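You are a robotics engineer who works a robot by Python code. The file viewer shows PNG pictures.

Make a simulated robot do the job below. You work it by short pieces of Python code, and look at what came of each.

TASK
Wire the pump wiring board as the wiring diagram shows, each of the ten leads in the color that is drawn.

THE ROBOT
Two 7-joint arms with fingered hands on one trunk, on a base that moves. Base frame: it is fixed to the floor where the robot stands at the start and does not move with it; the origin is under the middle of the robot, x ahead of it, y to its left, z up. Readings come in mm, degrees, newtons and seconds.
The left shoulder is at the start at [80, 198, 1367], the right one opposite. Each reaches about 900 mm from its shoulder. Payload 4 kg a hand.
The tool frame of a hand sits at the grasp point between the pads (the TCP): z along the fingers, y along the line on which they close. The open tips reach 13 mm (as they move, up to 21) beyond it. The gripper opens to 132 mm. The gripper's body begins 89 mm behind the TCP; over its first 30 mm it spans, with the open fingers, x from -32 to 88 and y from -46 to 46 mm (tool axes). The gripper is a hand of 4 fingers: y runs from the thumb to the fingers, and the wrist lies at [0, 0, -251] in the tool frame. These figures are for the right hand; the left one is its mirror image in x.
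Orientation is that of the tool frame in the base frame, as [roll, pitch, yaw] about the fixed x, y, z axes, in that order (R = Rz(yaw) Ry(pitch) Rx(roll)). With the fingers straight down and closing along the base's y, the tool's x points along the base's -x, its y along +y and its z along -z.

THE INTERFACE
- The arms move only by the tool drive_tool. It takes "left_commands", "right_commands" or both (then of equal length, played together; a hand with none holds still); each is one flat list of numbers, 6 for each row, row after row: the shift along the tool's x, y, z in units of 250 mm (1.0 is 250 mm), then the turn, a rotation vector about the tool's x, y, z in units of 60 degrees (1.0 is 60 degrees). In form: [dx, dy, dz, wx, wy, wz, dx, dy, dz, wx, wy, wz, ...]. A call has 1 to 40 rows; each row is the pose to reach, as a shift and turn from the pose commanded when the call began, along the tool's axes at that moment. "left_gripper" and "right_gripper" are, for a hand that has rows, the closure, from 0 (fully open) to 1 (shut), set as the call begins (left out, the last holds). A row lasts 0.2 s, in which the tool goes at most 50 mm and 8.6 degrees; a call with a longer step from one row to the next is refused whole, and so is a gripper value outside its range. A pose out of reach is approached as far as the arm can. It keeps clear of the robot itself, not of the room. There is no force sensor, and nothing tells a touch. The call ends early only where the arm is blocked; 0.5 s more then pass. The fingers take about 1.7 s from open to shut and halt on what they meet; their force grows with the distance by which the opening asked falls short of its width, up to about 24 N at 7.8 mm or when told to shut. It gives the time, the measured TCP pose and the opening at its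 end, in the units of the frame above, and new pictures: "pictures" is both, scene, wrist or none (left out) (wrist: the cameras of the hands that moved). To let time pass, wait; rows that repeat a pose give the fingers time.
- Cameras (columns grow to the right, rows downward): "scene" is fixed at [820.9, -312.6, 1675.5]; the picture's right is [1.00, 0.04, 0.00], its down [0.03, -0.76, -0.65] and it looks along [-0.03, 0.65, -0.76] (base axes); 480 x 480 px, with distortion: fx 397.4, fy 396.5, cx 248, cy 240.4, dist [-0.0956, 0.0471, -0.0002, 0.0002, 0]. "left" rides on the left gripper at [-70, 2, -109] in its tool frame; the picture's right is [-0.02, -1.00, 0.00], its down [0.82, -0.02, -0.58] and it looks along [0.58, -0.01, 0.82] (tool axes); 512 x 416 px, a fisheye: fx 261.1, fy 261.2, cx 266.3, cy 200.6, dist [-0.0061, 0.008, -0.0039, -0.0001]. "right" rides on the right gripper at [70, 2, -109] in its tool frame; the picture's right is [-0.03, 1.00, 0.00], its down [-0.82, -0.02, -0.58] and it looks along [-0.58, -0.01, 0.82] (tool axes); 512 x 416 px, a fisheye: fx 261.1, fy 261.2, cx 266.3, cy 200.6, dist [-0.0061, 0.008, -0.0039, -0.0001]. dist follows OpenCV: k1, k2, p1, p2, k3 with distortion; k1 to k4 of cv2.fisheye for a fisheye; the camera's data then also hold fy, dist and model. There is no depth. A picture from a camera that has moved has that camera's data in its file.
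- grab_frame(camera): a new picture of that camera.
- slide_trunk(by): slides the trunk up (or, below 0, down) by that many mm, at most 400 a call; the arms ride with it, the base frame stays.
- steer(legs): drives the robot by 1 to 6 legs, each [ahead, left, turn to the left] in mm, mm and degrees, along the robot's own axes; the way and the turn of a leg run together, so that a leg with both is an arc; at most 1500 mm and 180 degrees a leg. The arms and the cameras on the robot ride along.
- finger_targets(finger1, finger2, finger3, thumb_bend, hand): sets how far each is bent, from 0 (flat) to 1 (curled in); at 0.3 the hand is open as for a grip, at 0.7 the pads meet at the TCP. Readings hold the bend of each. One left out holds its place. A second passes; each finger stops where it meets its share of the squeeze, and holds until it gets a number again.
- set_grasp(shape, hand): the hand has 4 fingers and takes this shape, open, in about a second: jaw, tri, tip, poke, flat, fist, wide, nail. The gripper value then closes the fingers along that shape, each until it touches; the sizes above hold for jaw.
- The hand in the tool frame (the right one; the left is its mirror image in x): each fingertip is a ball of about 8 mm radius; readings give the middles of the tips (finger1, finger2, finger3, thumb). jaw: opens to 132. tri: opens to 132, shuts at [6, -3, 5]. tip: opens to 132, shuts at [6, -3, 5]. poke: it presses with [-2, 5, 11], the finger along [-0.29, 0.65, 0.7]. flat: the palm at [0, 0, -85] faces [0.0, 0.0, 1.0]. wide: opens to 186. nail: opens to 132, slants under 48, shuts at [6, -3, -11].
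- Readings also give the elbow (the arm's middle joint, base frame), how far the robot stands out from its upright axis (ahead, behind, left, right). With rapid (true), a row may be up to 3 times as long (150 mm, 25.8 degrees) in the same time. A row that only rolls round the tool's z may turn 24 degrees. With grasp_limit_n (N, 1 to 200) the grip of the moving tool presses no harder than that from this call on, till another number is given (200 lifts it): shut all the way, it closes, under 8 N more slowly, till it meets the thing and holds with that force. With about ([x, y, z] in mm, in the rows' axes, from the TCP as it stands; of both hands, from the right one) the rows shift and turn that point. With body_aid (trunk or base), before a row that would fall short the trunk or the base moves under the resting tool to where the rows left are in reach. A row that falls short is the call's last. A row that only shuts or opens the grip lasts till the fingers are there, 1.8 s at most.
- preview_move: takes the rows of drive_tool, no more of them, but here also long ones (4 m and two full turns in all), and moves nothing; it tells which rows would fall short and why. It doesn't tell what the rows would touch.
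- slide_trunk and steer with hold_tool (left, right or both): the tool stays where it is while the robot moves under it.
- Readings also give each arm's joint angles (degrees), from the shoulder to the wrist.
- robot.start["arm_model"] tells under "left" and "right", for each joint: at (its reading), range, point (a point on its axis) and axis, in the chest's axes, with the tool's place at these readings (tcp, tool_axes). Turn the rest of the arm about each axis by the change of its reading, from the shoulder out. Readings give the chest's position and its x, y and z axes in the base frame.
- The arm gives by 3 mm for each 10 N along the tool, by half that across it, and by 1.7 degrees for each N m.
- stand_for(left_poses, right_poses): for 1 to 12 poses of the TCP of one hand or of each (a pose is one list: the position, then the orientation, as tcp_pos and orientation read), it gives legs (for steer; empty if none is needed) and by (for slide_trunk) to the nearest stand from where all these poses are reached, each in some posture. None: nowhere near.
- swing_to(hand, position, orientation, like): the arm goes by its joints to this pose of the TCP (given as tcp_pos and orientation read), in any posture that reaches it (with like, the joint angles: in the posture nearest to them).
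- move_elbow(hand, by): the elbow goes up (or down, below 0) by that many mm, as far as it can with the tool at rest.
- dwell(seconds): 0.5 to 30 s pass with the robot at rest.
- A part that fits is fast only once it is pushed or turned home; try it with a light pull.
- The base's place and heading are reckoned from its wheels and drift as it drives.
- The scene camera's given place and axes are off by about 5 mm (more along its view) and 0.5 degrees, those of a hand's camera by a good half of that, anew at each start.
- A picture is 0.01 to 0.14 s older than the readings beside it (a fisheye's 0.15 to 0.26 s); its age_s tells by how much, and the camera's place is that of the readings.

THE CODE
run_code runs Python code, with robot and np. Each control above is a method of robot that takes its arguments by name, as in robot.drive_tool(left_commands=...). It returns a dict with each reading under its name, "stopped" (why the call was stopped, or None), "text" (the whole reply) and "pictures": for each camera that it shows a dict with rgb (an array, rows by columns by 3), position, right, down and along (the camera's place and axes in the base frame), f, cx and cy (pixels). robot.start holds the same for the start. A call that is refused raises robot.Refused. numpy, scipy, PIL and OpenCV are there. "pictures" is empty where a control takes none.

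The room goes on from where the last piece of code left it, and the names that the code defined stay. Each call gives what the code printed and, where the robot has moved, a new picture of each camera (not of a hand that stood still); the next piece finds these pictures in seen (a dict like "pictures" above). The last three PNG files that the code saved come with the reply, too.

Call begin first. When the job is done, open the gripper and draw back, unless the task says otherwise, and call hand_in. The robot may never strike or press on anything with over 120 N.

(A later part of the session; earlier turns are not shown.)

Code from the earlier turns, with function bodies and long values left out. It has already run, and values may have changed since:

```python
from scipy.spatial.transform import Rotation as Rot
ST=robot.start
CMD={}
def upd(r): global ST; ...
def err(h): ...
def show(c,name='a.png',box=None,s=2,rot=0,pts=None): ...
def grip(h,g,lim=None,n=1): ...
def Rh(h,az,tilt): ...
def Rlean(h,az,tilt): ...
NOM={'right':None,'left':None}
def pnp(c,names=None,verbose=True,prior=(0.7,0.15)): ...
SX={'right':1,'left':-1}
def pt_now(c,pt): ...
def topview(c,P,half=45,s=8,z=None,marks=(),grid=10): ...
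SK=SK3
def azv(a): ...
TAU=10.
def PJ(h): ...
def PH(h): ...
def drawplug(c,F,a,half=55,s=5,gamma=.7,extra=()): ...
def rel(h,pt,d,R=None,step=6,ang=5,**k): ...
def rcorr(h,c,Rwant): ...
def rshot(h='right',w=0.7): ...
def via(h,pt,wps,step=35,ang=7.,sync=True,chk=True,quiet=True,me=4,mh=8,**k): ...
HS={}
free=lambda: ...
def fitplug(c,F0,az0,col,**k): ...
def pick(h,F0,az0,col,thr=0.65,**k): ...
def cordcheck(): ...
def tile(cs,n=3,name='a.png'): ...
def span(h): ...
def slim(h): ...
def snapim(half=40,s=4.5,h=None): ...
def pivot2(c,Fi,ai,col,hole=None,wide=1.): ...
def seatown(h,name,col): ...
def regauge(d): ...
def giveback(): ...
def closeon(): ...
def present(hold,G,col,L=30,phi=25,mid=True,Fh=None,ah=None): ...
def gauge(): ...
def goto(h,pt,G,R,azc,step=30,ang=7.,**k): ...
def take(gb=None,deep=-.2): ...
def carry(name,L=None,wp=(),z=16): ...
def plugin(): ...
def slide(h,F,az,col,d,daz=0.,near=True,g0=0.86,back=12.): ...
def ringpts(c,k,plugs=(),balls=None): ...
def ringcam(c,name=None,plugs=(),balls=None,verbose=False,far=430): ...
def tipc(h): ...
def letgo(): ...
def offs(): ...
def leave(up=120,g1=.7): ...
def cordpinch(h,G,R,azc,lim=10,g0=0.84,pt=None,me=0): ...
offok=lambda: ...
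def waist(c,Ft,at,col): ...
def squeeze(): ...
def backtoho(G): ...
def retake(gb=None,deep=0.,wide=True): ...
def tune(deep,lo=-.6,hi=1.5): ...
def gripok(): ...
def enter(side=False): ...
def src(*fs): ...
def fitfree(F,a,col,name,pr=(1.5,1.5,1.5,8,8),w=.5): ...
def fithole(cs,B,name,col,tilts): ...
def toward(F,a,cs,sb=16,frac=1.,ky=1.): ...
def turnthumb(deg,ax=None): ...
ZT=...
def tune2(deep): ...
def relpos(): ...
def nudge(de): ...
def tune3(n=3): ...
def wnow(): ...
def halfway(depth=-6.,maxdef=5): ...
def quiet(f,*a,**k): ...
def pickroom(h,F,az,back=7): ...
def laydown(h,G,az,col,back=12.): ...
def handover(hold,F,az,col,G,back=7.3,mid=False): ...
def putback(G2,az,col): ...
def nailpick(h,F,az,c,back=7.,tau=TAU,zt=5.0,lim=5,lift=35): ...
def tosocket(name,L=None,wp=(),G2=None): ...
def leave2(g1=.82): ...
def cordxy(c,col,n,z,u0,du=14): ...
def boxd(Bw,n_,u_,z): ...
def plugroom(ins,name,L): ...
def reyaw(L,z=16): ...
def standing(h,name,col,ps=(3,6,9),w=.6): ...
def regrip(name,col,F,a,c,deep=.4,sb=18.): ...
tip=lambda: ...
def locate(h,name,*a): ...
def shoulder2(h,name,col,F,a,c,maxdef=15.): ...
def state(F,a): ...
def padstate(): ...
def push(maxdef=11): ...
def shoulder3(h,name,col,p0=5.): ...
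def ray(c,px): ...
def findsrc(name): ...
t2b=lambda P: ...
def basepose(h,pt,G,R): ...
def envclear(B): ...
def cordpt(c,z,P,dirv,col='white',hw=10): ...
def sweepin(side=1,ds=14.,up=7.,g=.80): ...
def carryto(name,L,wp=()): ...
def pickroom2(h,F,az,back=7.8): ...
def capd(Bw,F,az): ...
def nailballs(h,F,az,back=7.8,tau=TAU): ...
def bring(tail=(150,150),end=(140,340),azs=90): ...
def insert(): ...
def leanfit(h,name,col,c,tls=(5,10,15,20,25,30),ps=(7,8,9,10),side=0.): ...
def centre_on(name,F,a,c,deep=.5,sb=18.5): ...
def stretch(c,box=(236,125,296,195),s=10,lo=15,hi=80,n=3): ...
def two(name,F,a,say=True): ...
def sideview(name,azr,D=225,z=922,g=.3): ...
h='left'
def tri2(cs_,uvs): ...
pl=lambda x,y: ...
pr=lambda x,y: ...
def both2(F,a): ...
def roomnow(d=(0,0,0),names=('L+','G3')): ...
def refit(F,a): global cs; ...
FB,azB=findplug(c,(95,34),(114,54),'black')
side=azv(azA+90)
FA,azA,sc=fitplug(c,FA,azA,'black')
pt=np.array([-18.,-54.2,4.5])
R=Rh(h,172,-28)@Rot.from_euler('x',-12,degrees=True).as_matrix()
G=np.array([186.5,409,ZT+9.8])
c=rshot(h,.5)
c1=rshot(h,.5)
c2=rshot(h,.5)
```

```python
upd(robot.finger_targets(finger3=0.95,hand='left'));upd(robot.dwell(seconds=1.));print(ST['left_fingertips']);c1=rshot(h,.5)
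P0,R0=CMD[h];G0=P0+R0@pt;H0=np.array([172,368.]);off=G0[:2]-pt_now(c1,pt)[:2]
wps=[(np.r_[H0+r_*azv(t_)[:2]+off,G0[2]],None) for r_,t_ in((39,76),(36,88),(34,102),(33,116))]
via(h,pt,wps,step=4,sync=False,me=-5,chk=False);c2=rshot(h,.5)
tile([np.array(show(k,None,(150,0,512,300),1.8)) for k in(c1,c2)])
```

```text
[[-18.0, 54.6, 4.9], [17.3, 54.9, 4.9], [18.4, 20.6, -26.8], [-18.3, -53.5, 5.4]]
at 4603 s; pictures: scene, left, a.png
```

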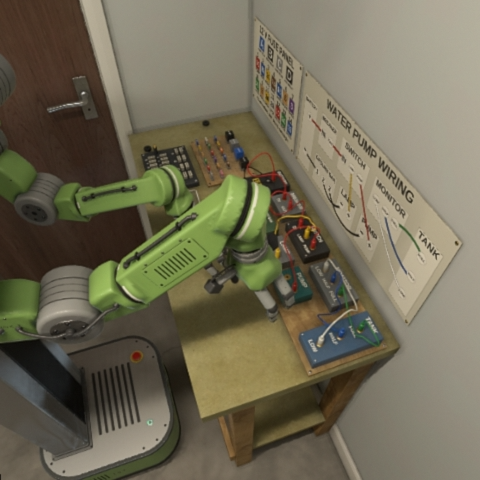

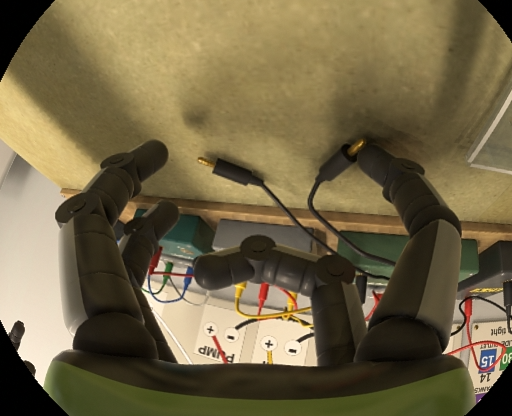

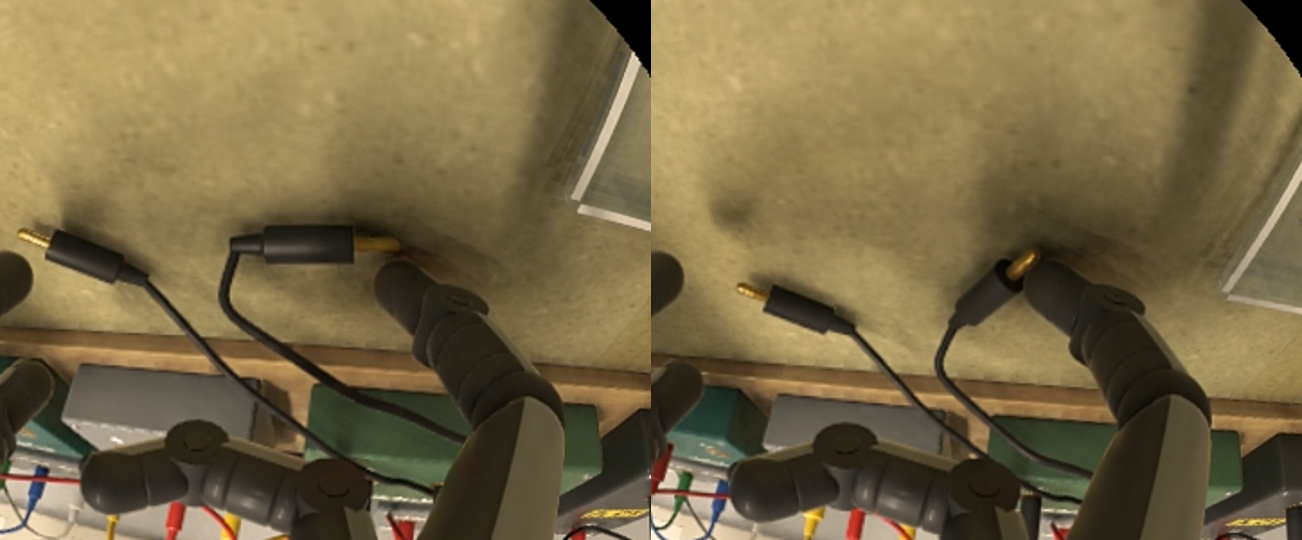

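```python
wps=[(np.r_[H0+r_*azv(t_)[:2]+off,G0[2]],None) for r_,t_ in((32,130),(31,145),(30,160),(30,172))]
via(h,pt,wps,step=4,sync=False,me=-5,chk=False);c1=rshot(h,.5)
rel(h,pt,[0,8,3],step=3);c2=rshot(h,.5)
tile([np.array(show(k,None,(150,0,512,300),1.8)) for k in(c1,c2)])
```

```text
at 4607 s; pictures: scene, left, a.png
```

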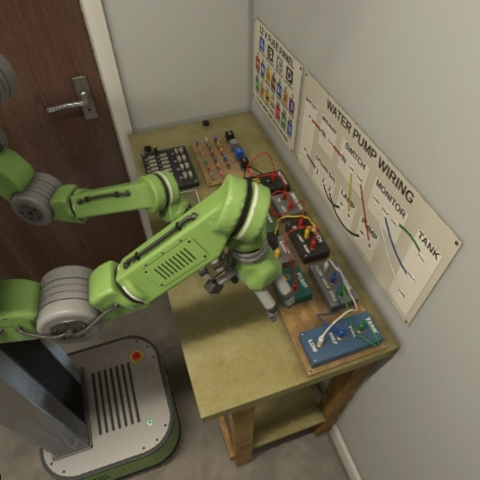

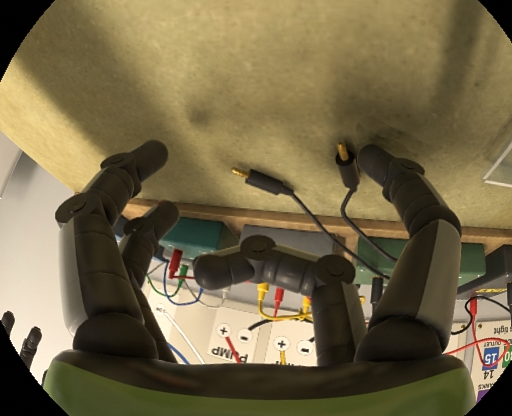

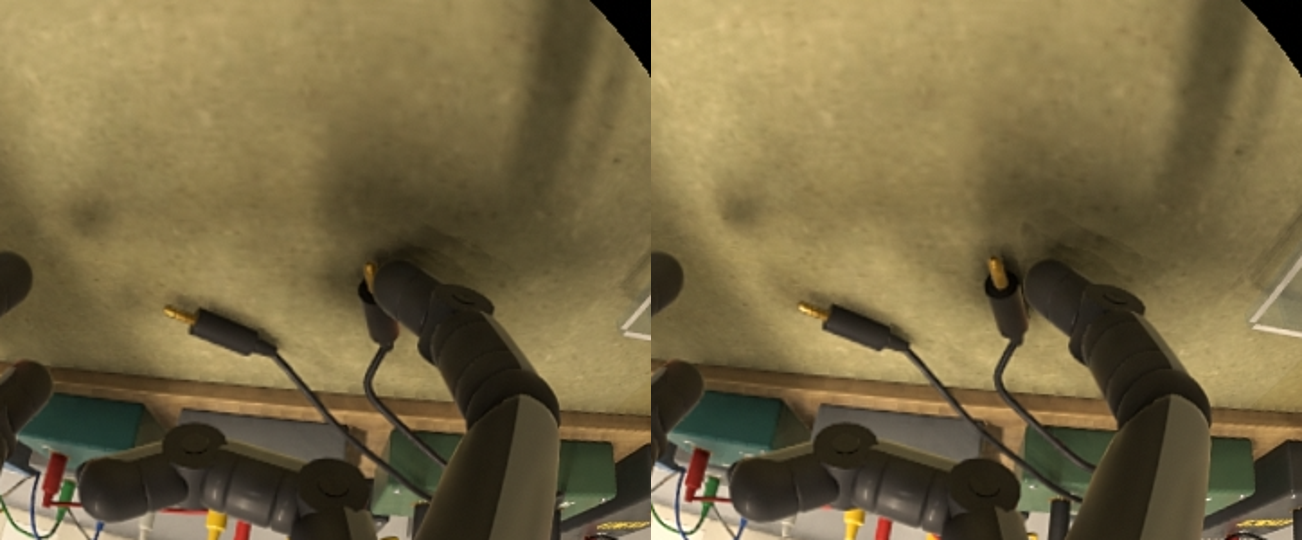

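```python
rel(h,pt,[0,6,25],step=6);rel(h,pt,[0,0,55],step=12);upd(robot.set_grasp(shape='jaw',hand=h));grip(h,.4,lim=200)
goto(h,PJ(h),np.array([165,370,950.]),Rh(h,190,-12),190);c=pnp(rshot(h,.6),free(),verbose=False)
FA,azA,sc=fitplug(c,np.array([140,360,857.35]),195,'black');print(FA,azA,sc)
tile([topview(c,np.array([175,370.]),half=85,s=5.2,marks=[FA],grid=20)])
```

```text
[152.5  366.23 857.35] 190.60628625204336 0.7309655793416419
at 4615 s; pictures: scene, left, a.png
```

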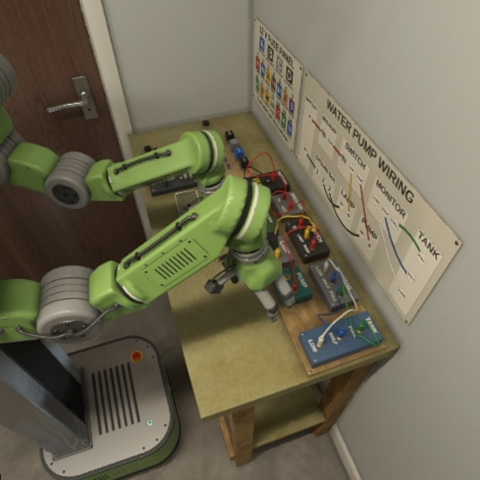

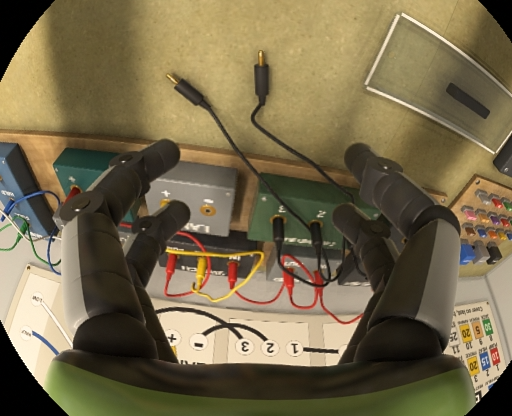

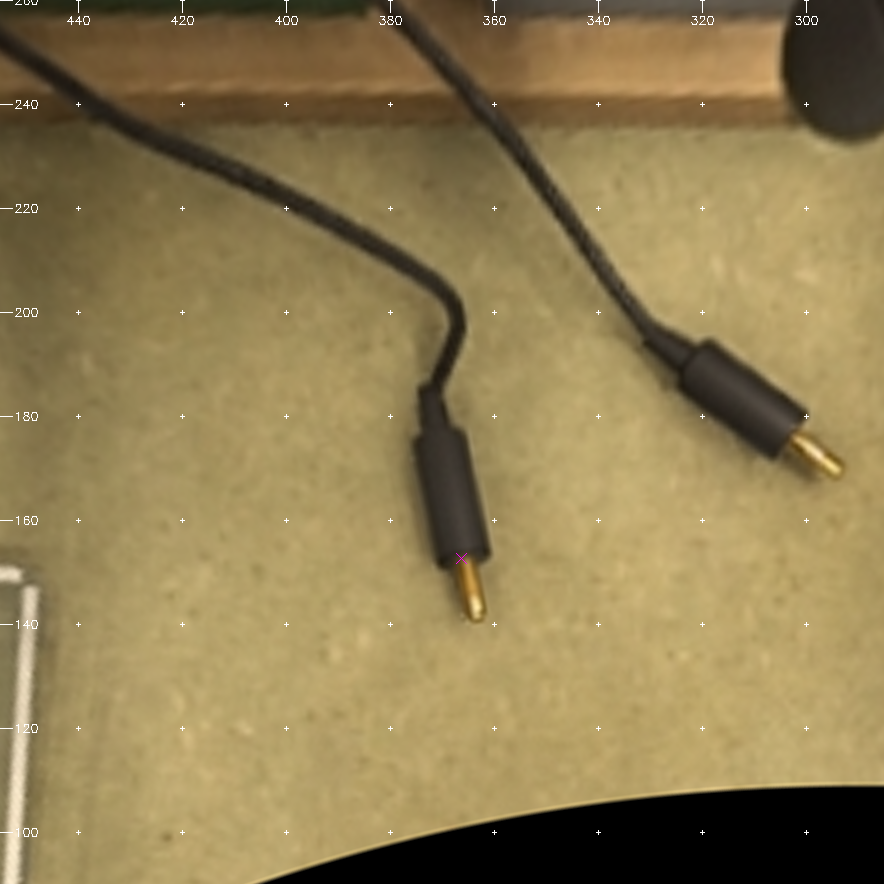

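```python
Bw=nailballs('right',FA,azA);print(pickroom2('right',FA,azA),[boxd(Bw,(78,152),(443,645),zt) for zt in(858,864)])
dB=np.min(np.linalg.norm(Bw[:,None,:3]-(FB-azv(azB)*np.arange(0,24,3)[:,None])[None],axis=2)-Bw[:,3:4])-5.3;print('B plug',dB)
rel(h,PJ(h),[0,30,60],step=15);goto('left',PJ('left'),np.array([150,620,1060.]),Rh('left',220,-10),220)
if dB>0:
    ims=pick('right',FA,azA%360-360 if False else azA,'black',back=7.8);tile(ims)
```

```text
[57.4, 47.4] [24.8, 21.3]
B plug 6.676970485293773
plug [151.44 366.15 857.35] 191.9 0.64
Traceback (most recent call last):
  File "code451", line 5, in <module>
    ims=pick('right',FA,azA%360-360 if False else azA,'black',back=7.8);tile(ims)
  File "code91", line 19, in pick
    if sc<thr: tile([im]);raise Short()
                          ^^^^^^^^^^^^^
Short
at 4632 s; pictures: scene, right, left, a.png
```

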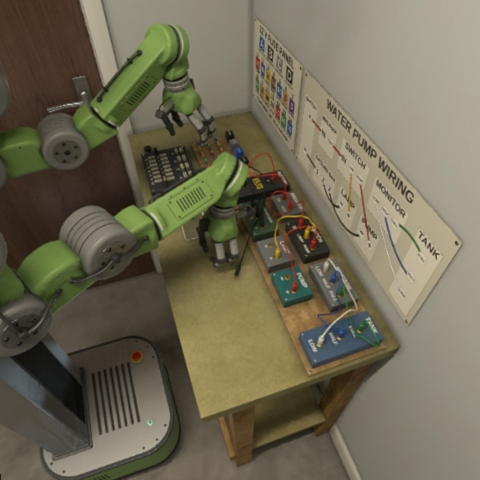

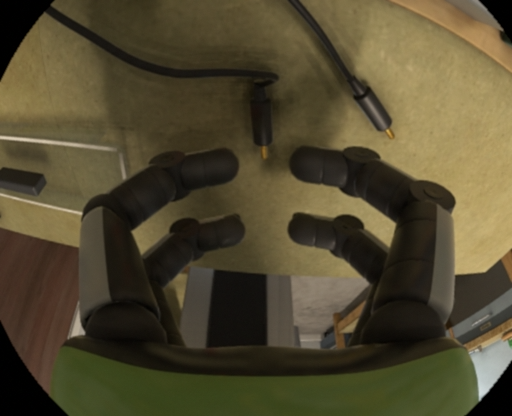

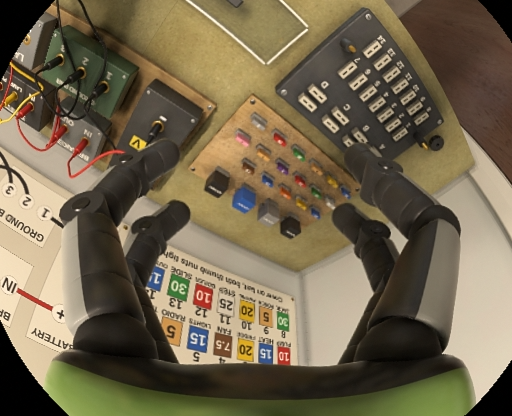

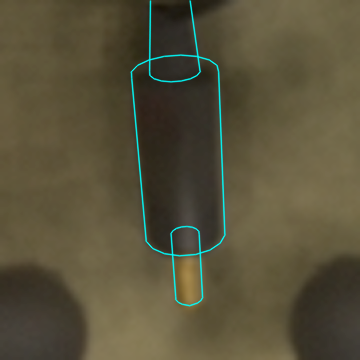

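```python
ims=pick('right',np.array([151.4,366.1,857.35]),191.5,'black',thr=.55,back=7.8);tile(ims)
```

```text
plug [152.82 365.72 857.35] 191.6 0.72
down [0.99 0.5  0.03] down [ 0.28  0.74 -0.51] span 22.7 -> 22.7
at 4641 s; pictures: scene, right, a.png
```

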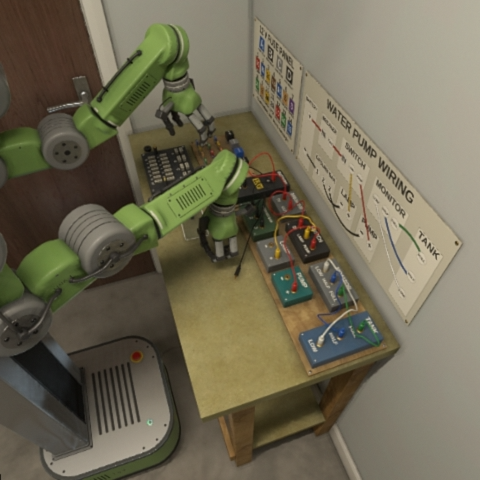

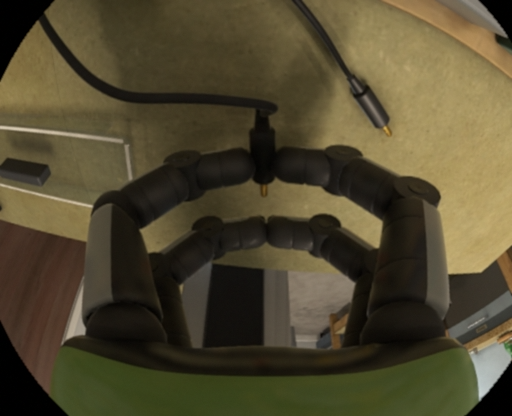

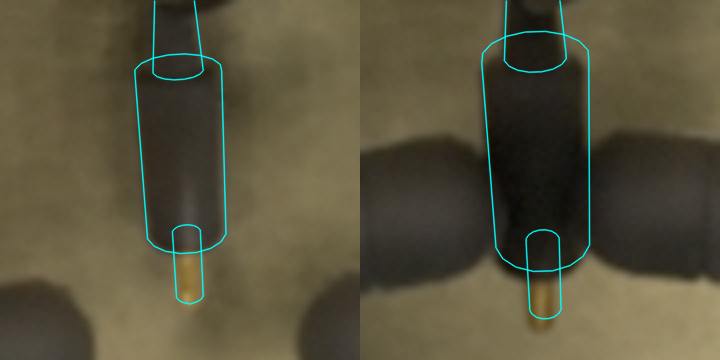

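```python
ims=present('right',[168,372,972],'black',mid=False);room=cordcheck();tile(ims if isinstance(ims,list) else [ims])
```

```text
held [0.98 0.99] [ 9.45 -1.05 -6.42] [-1.   -0.03  0.08] from front 8.7 span 22.1 [8, 6]
cord [0.36 0.3  0.89] in taker [ 0.49  0.07 -0.87] q 0.6 room 99
at 4652 s; pictures: scene, right, left, a.png
```

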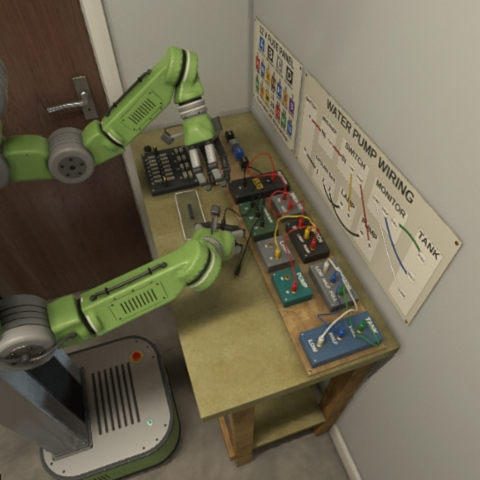

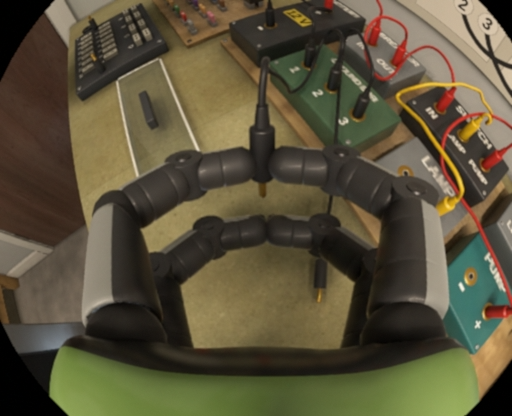

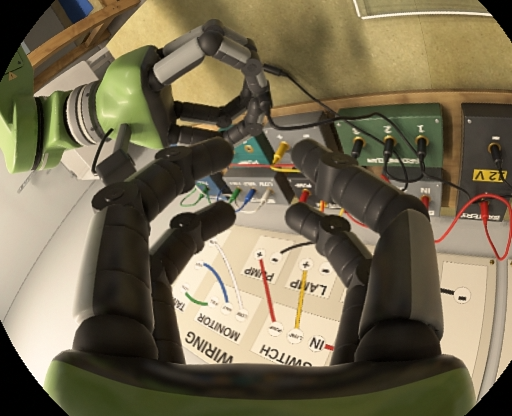

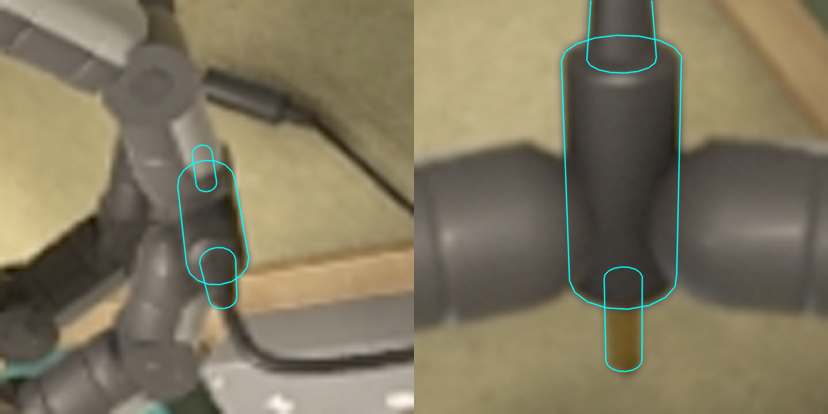

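```python
ims=sweepin(up=6,ds=10.);ims+=retake(deep=2.1);tile(ims,3)
```

```text
near [0.92 1.02] [ 9.3 -0.5 -6.5]
  off -1.3 side 1.0 along 0.1 turn 4 [0.62 0.99] [3, 6] [ 9.8 -0.7 -7.6] [-1.   -0.    0.01]
  off 0.2 side -0.3 along -0.5 turn 0 [0.52 0.85] [3, 6] [ 9.7 -0.8 -7.1] [-1.   -0.    0.03]
at 4663 s; pictures: scene, left, a.png
```

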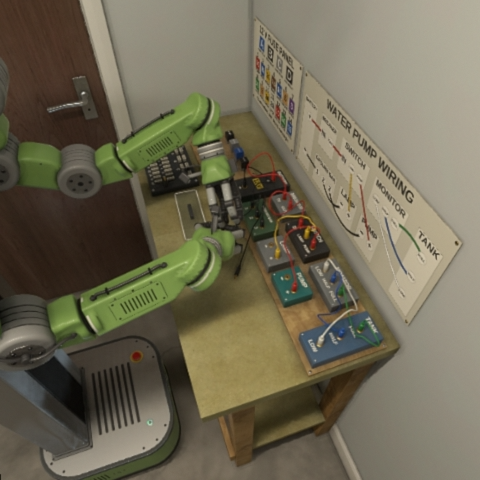

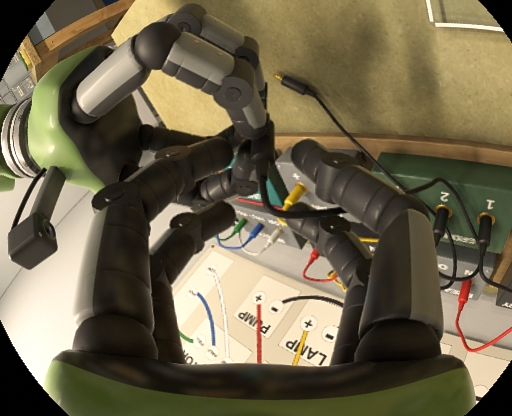

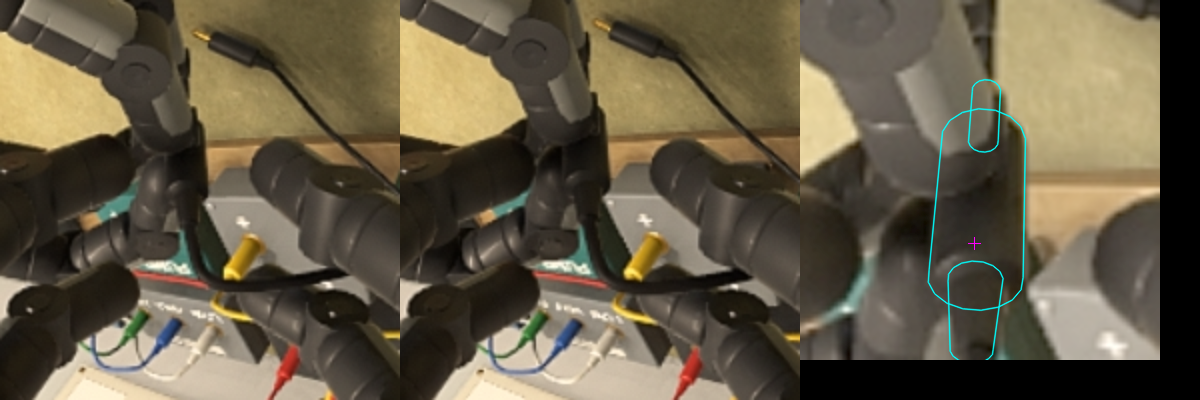

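```python
ims=squeeze();ims+=letgo();c=rshot('left',.5);tile(ims+[stretch(c,(231,115,301,195),6,12,75,2)],4);print(span('left'),waist(c,HS['Fi'],HS['ai'],'black'))
```

```text
span 21.8 holder shift -0.3 waist (np.float64(0.37), np.float64(-3.7))
span 20.3 offset 3.1 from front 18.5 axis [-0.39 -0.06  0.92]
[1.09 0.75] [5, 7] 20.3
20.3 (np.float64(0.53), np.float64(-0.7))
at 4673 s; pictures: scene, right, left, a.png
```

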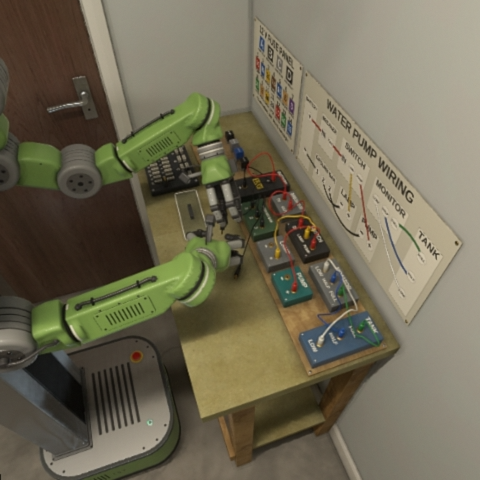

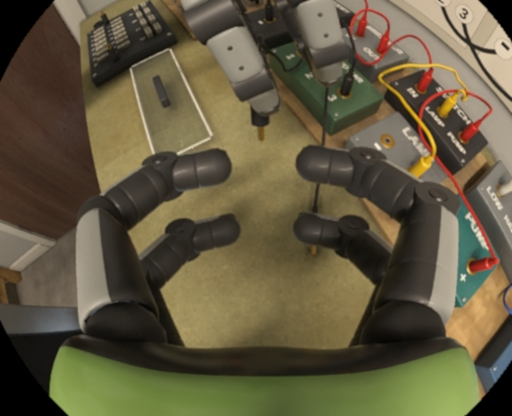

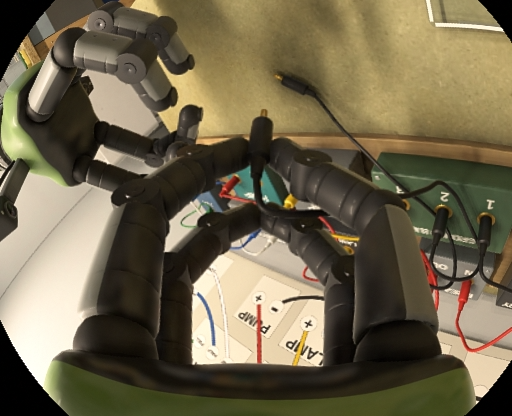

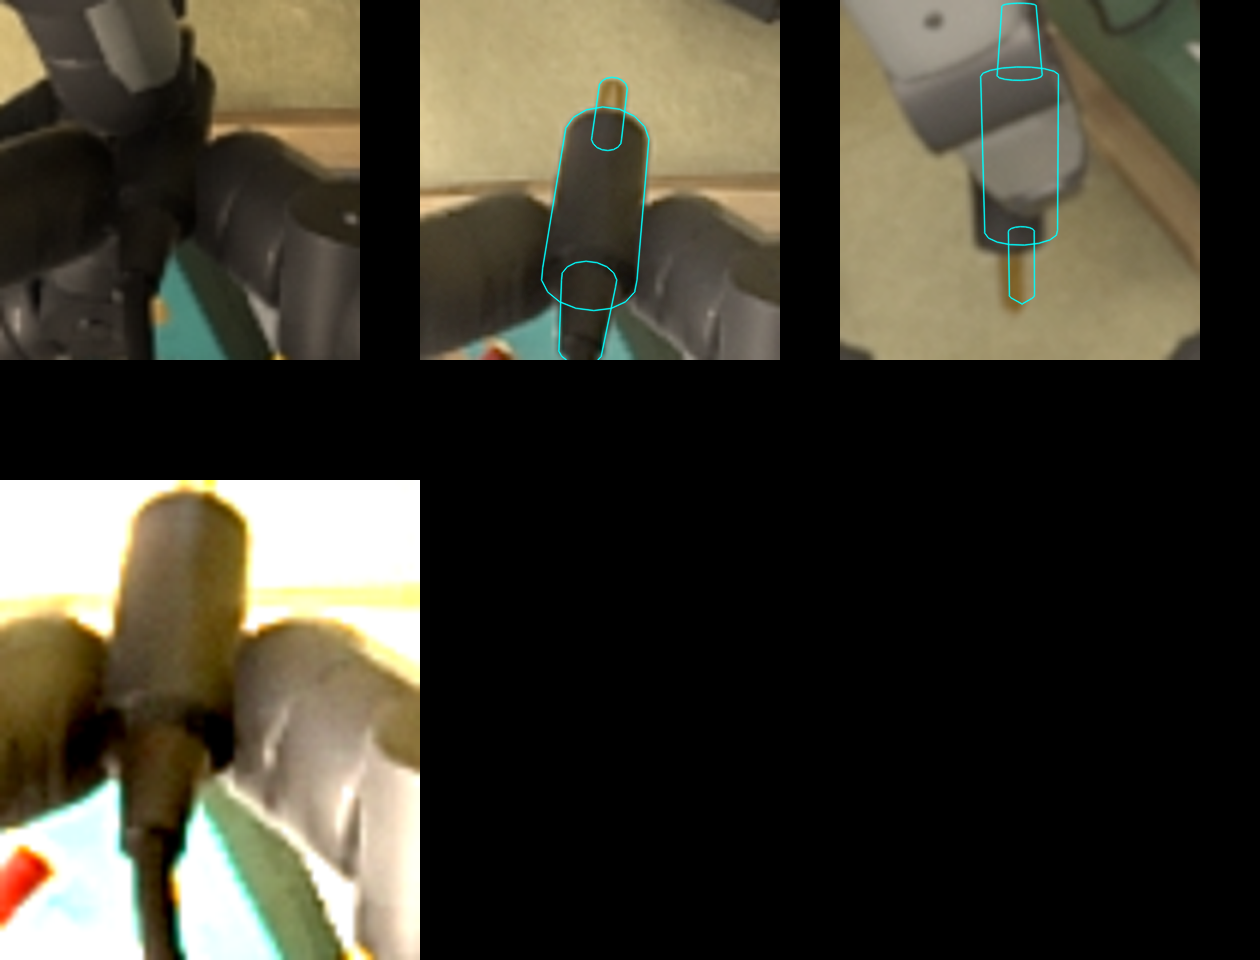

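```python
grip('left',1.0,lim=4);print(span('left'))
if span('left')>15:
    giveback();c=rshot('right',.5);c2=rshot('left',.5);tile([np.array(show(k,None,(166,70,366,270),2.5)) for k in(c,c2)])
```

```text
21.4
span 22.4 offset 3.2 from front 18.9 axis [-0.39 -0.05  0.92]
  e [ 20.6  36.6 -17.6]
span 22.4 offset 3.2 from front 19.3 axis [-0.36 -0.06  0.93]
  e [-3.  -0.   0.7]
span 22.4 offset 3.0 from front 19.2 axis [-0.37 -0.06  0.93]
  e [-1.   0.3  0. ]
holder span 21.1
at 4684 s; pictures: scene, right, left, a.png
```

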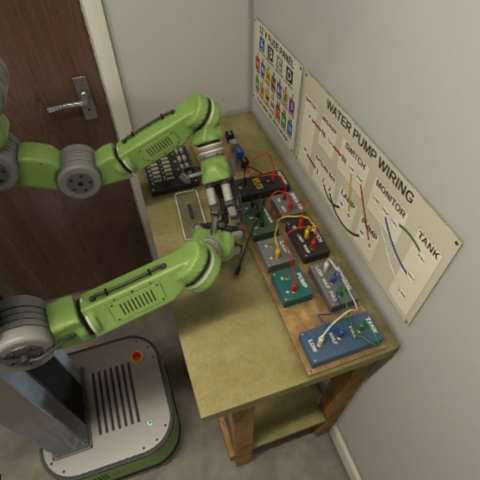

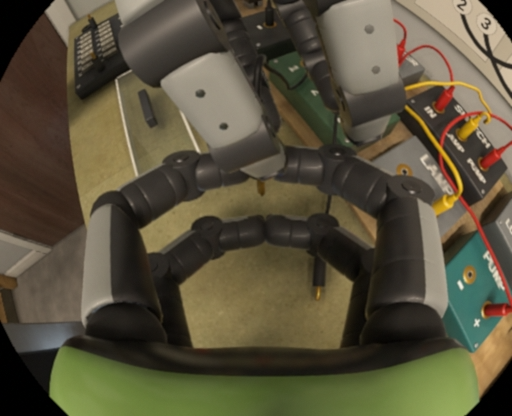

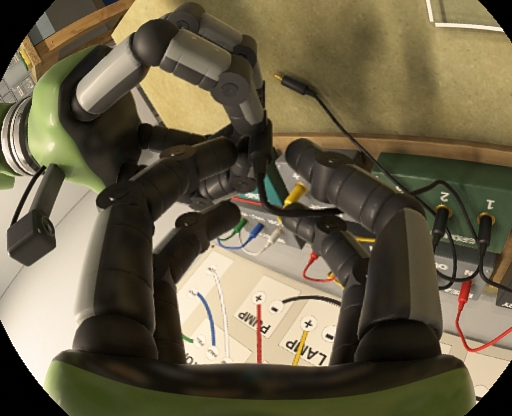

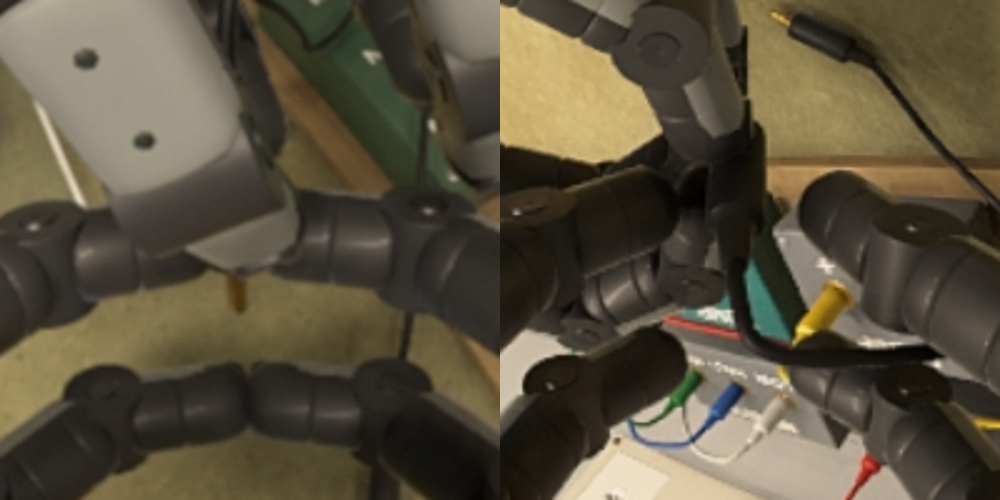

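```python
def shiftx(dx,tol=.35):
    "move the inserter's pinch by dx toward its camera side, checked against the rings"
    ins=HS['ins'];pt=PJ(ins);c=ringcam(rshot(ins,.5));R=c['T'][1];af=R@HS['ai'];e_=R[:,0]*SX[ins];e_=e_-af*(e_@af);e_/=np.linalg.norm(e_);G=pt_now(c,pt)+e_*dx
    for it in range(5):
        e=G-pt_now(c,pt);print('  to go %.1f'%(e@e_),e.round(1),c['reg'][1])
        if it and abs(e@e_)<tol or it==4: break
        rel(ins,pt,e*(.9 if it==0 else .65),step=1.5);c=ringcam(rshot(ins,.5))
    return c
c0=rshot('left',.5);c=shiftx(2.3)
grip('left',.9,lim=6);grip('left',1.0,lim=6);grip('left',1.0);grip('left',1.0,lim=12,n=3);c=rshot('left',.5);print(span('left'),span('right'))
tile([stretch(c0,(231,115,301,195),7,12,75,1),stretch(c,(231,115,301,195),7,12,75,3)])
```

```text
to go 2.3 [-2.   1.1  0. ] 3
  to go -0.2 [0.4 0.4 0.2] 3
22.1 20.9
at 4692 s; pictures: scene, left, a.png
```

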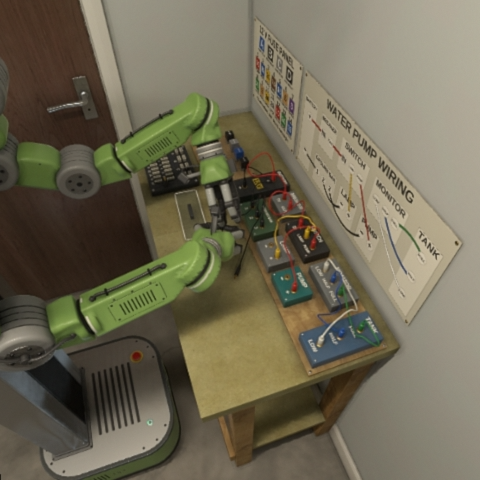

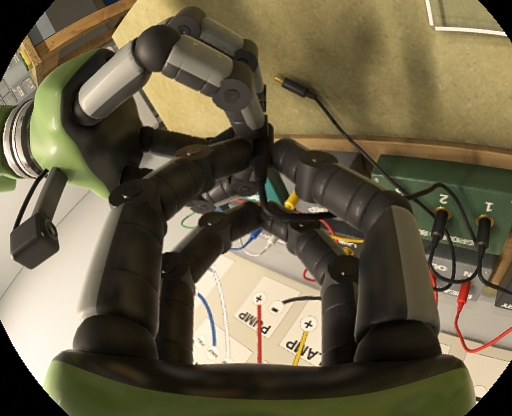

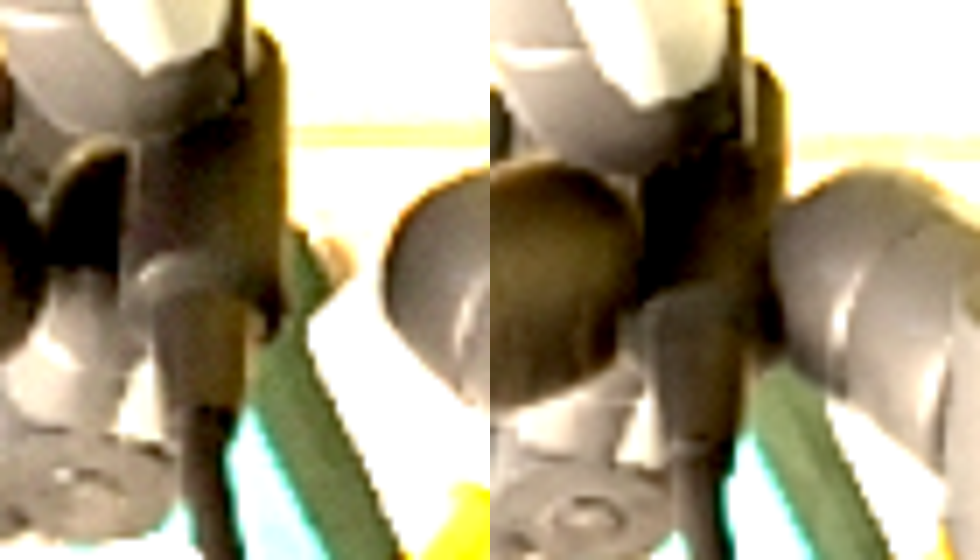

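```python
Fi,ai=HS['Fi'],HS['ai'];ext=np.cross([0,1.,0],ai)*SX['left'];ext/=np.linalg.norm(ext);HS.update(Ft2=Fi-ext*2.4,at2=ai)
ims=letgo();c=rshot('left',.5);tile(ims+[stretch(c,(231,115,301,195),6,12,75,2)],4);print(span('left'))
```

```text
span 22.1 offset -0.8 from front 18.8 axis [-0.39  0.01  0.92]
[0.99 0.38] [2, 4] 22.1
22.1
at 4697 s; pictures: scene, right, a.png
```

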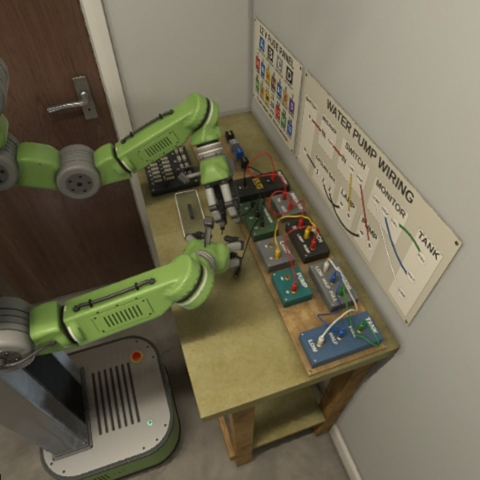

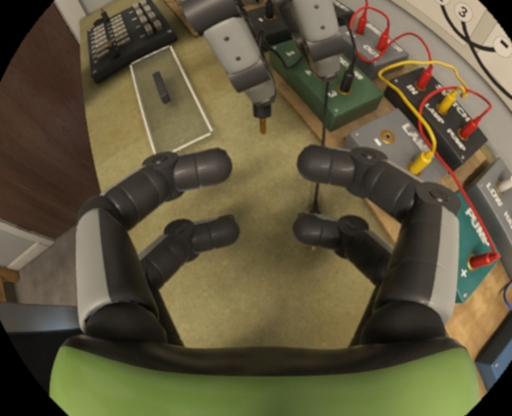

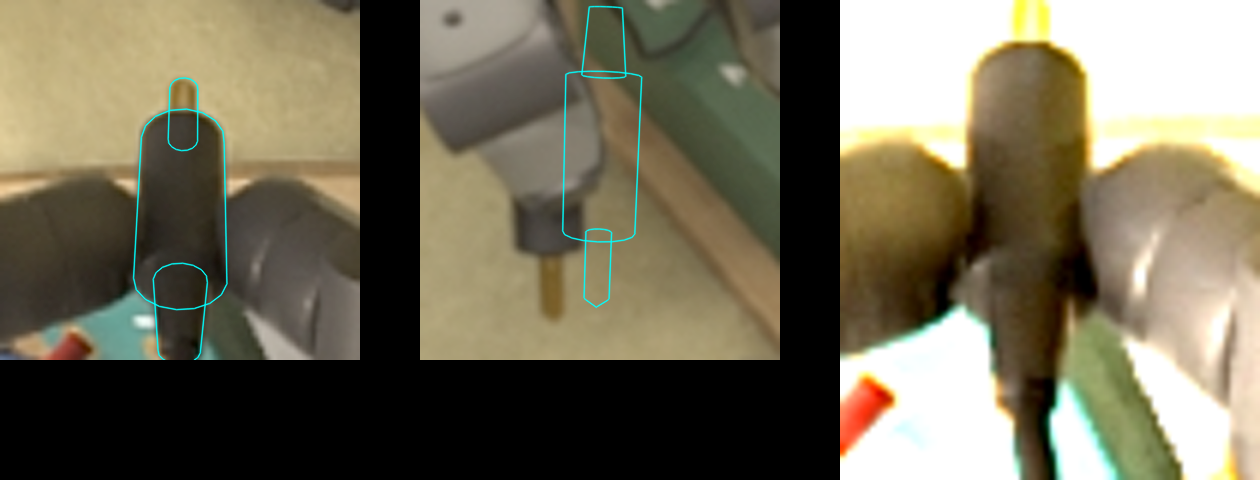

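```python
Fi,ai=HS['Fi'],HS['ai'];ext=np.cross([0,1.,0],ai)*SX['left'];ext/=np.linalg.norm(ext);v=Fi-NOM['left'][0];v/=np.linalg.norm(v)
Fi=Fi+v*(0.6-(Fi-PJ('left'))@ext)/(v@ext);HS['Fi']=Fi;print((Fi-PJ('left'))@ext,(Fi-PJ('left'))@ai)
carryto('L-',-18,wp=[(205,365,985),(262,345,975)])
sideview('L-',232);S=SK['L-'];h='left';cs,F,a=two('L-',HS['F'],HS['a'])
tile([drawplug(cs['left'],F,a,half=70,s=4,extra=[S]),drawplug(cs['right'],F,a,half=40,s=7,extra=[S]),stretch(cs['left'],(231,115,301,195),6,12,85,1)],3)
```

```text
0.6 17.281662819525128
 tip [ 0.9 -0.6 16. ]  tilt [-0.6 -0.9] err [0.7 0.3 0.7] fit 0.77 n [11] span 21.3 offset 0.7 from front 17.4 axis [-0.4   0.03  0.92]
waist (np.float64(0.49), np.float64(-1.3))
[208. 241. 922.] ((np.float64(9.512071106391396), 'P+'), np.float64(50.74553231674528))
[ 1.1 -0.5 28.2] lean far 0.8 side 1.4 [0.94 0.68] pinch [ 2.1 -0.9 45.6] err [1.1 0.  0.9] span 21.3 offset 0.8 from front 17.4 axis [-0.4   0.03  0.91]
at 4716 s; pictures: scene, right, left, a.png
```

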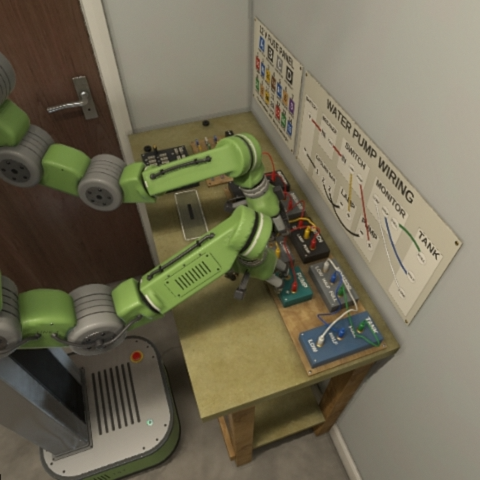

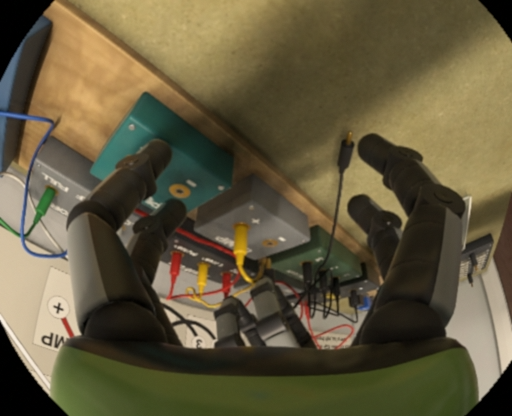

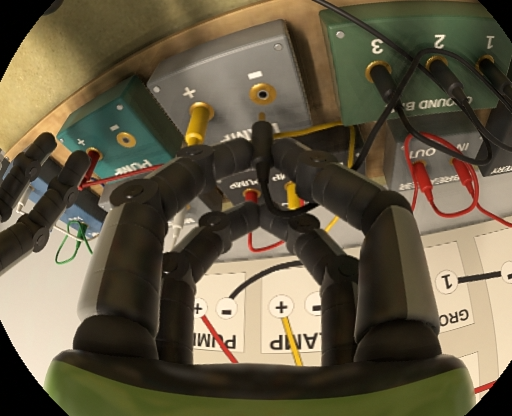

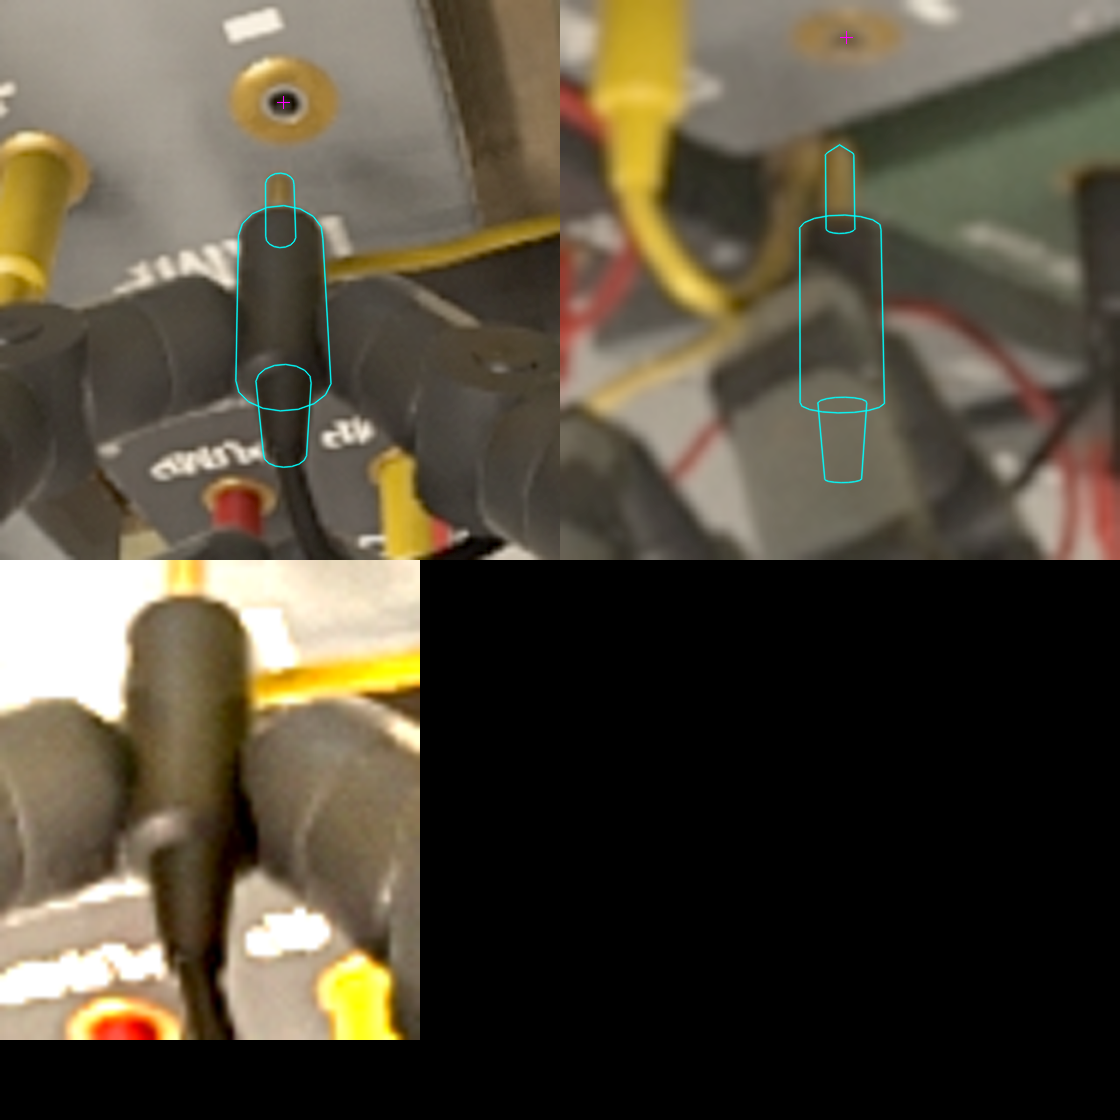

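```python
ims=quiet(enter,True);print(HS['good']);cs,F,a=two('L-',HS['F'],HS['a'])
tile([drawplug(cs['left'],F,a,half=70,s=4,extra=[S]),drawplug(cs['right'],F,a,half=40,s=7,extra=[S]),stretch(cs['left'],(231,115,301,195),6,12,85,1)],3)
```

```text
tip [0.1 0.4 4.5] ('own', array([0.2, 0.4, 4.6])) tilt [ 0.8 -0.3] err [0.7 0. 0.9] 0.75 n [8, 5] 21.3 0.7 17.5
 tip [-0.3 0.2 1.7] ('own', array([0.1, 0.1, 1.6])) tilt [ 0.7 -0.3] err [ 0.8 1.1 -0.1] 0.76 n [7, 5] 21.3 0.9 17.4
 tip [ 0. -1.1 0.2] ('own', array([ 0. , -1.1, 0.1])) tilt [ 2. -0.7] err [-0.4 -0.5 0.8] 0.78 n [6, 5] 21.3 1.3 17.4
 tip [ 0.3 -0.1 -0.5] ('own', array([ 0.6, -0.2, -0.6])) tilt [ 1.7 -0.7] err [1.4 0.6 0.5] 0.78 n [9, 5] 21.3 1.3 17.3
 tip [ 0.1 -0. -1.6] ('own', array([ 0.5, -0.2, -2.1])) tilt [ 2.8 -0.7] err [0.4 0.8 0.9] 0.75 n [9, 5] 21.3 1.1 16.8
 tip [ 0.3 -0. -2.5] ('own', array([ 0.4, -0.1, -2.5])) tilt [ 2.3 -0.6] err [-0.1 -0.3 1.5] 0.73 n [9, 5] 21.3 1.1 16.8

True
[-0.1  0.1  9.4] lean far -3.5 side -0.2 [0.77 0.82] pinch [ 0.1 -0.6 26.3] err [-0.1 -0.3  1.5] span 21.3 offset 1.4 from front 16.9 axis [-0.35  0.03  0.94]
at 4728 s; pictures: scene, left, a.png
```

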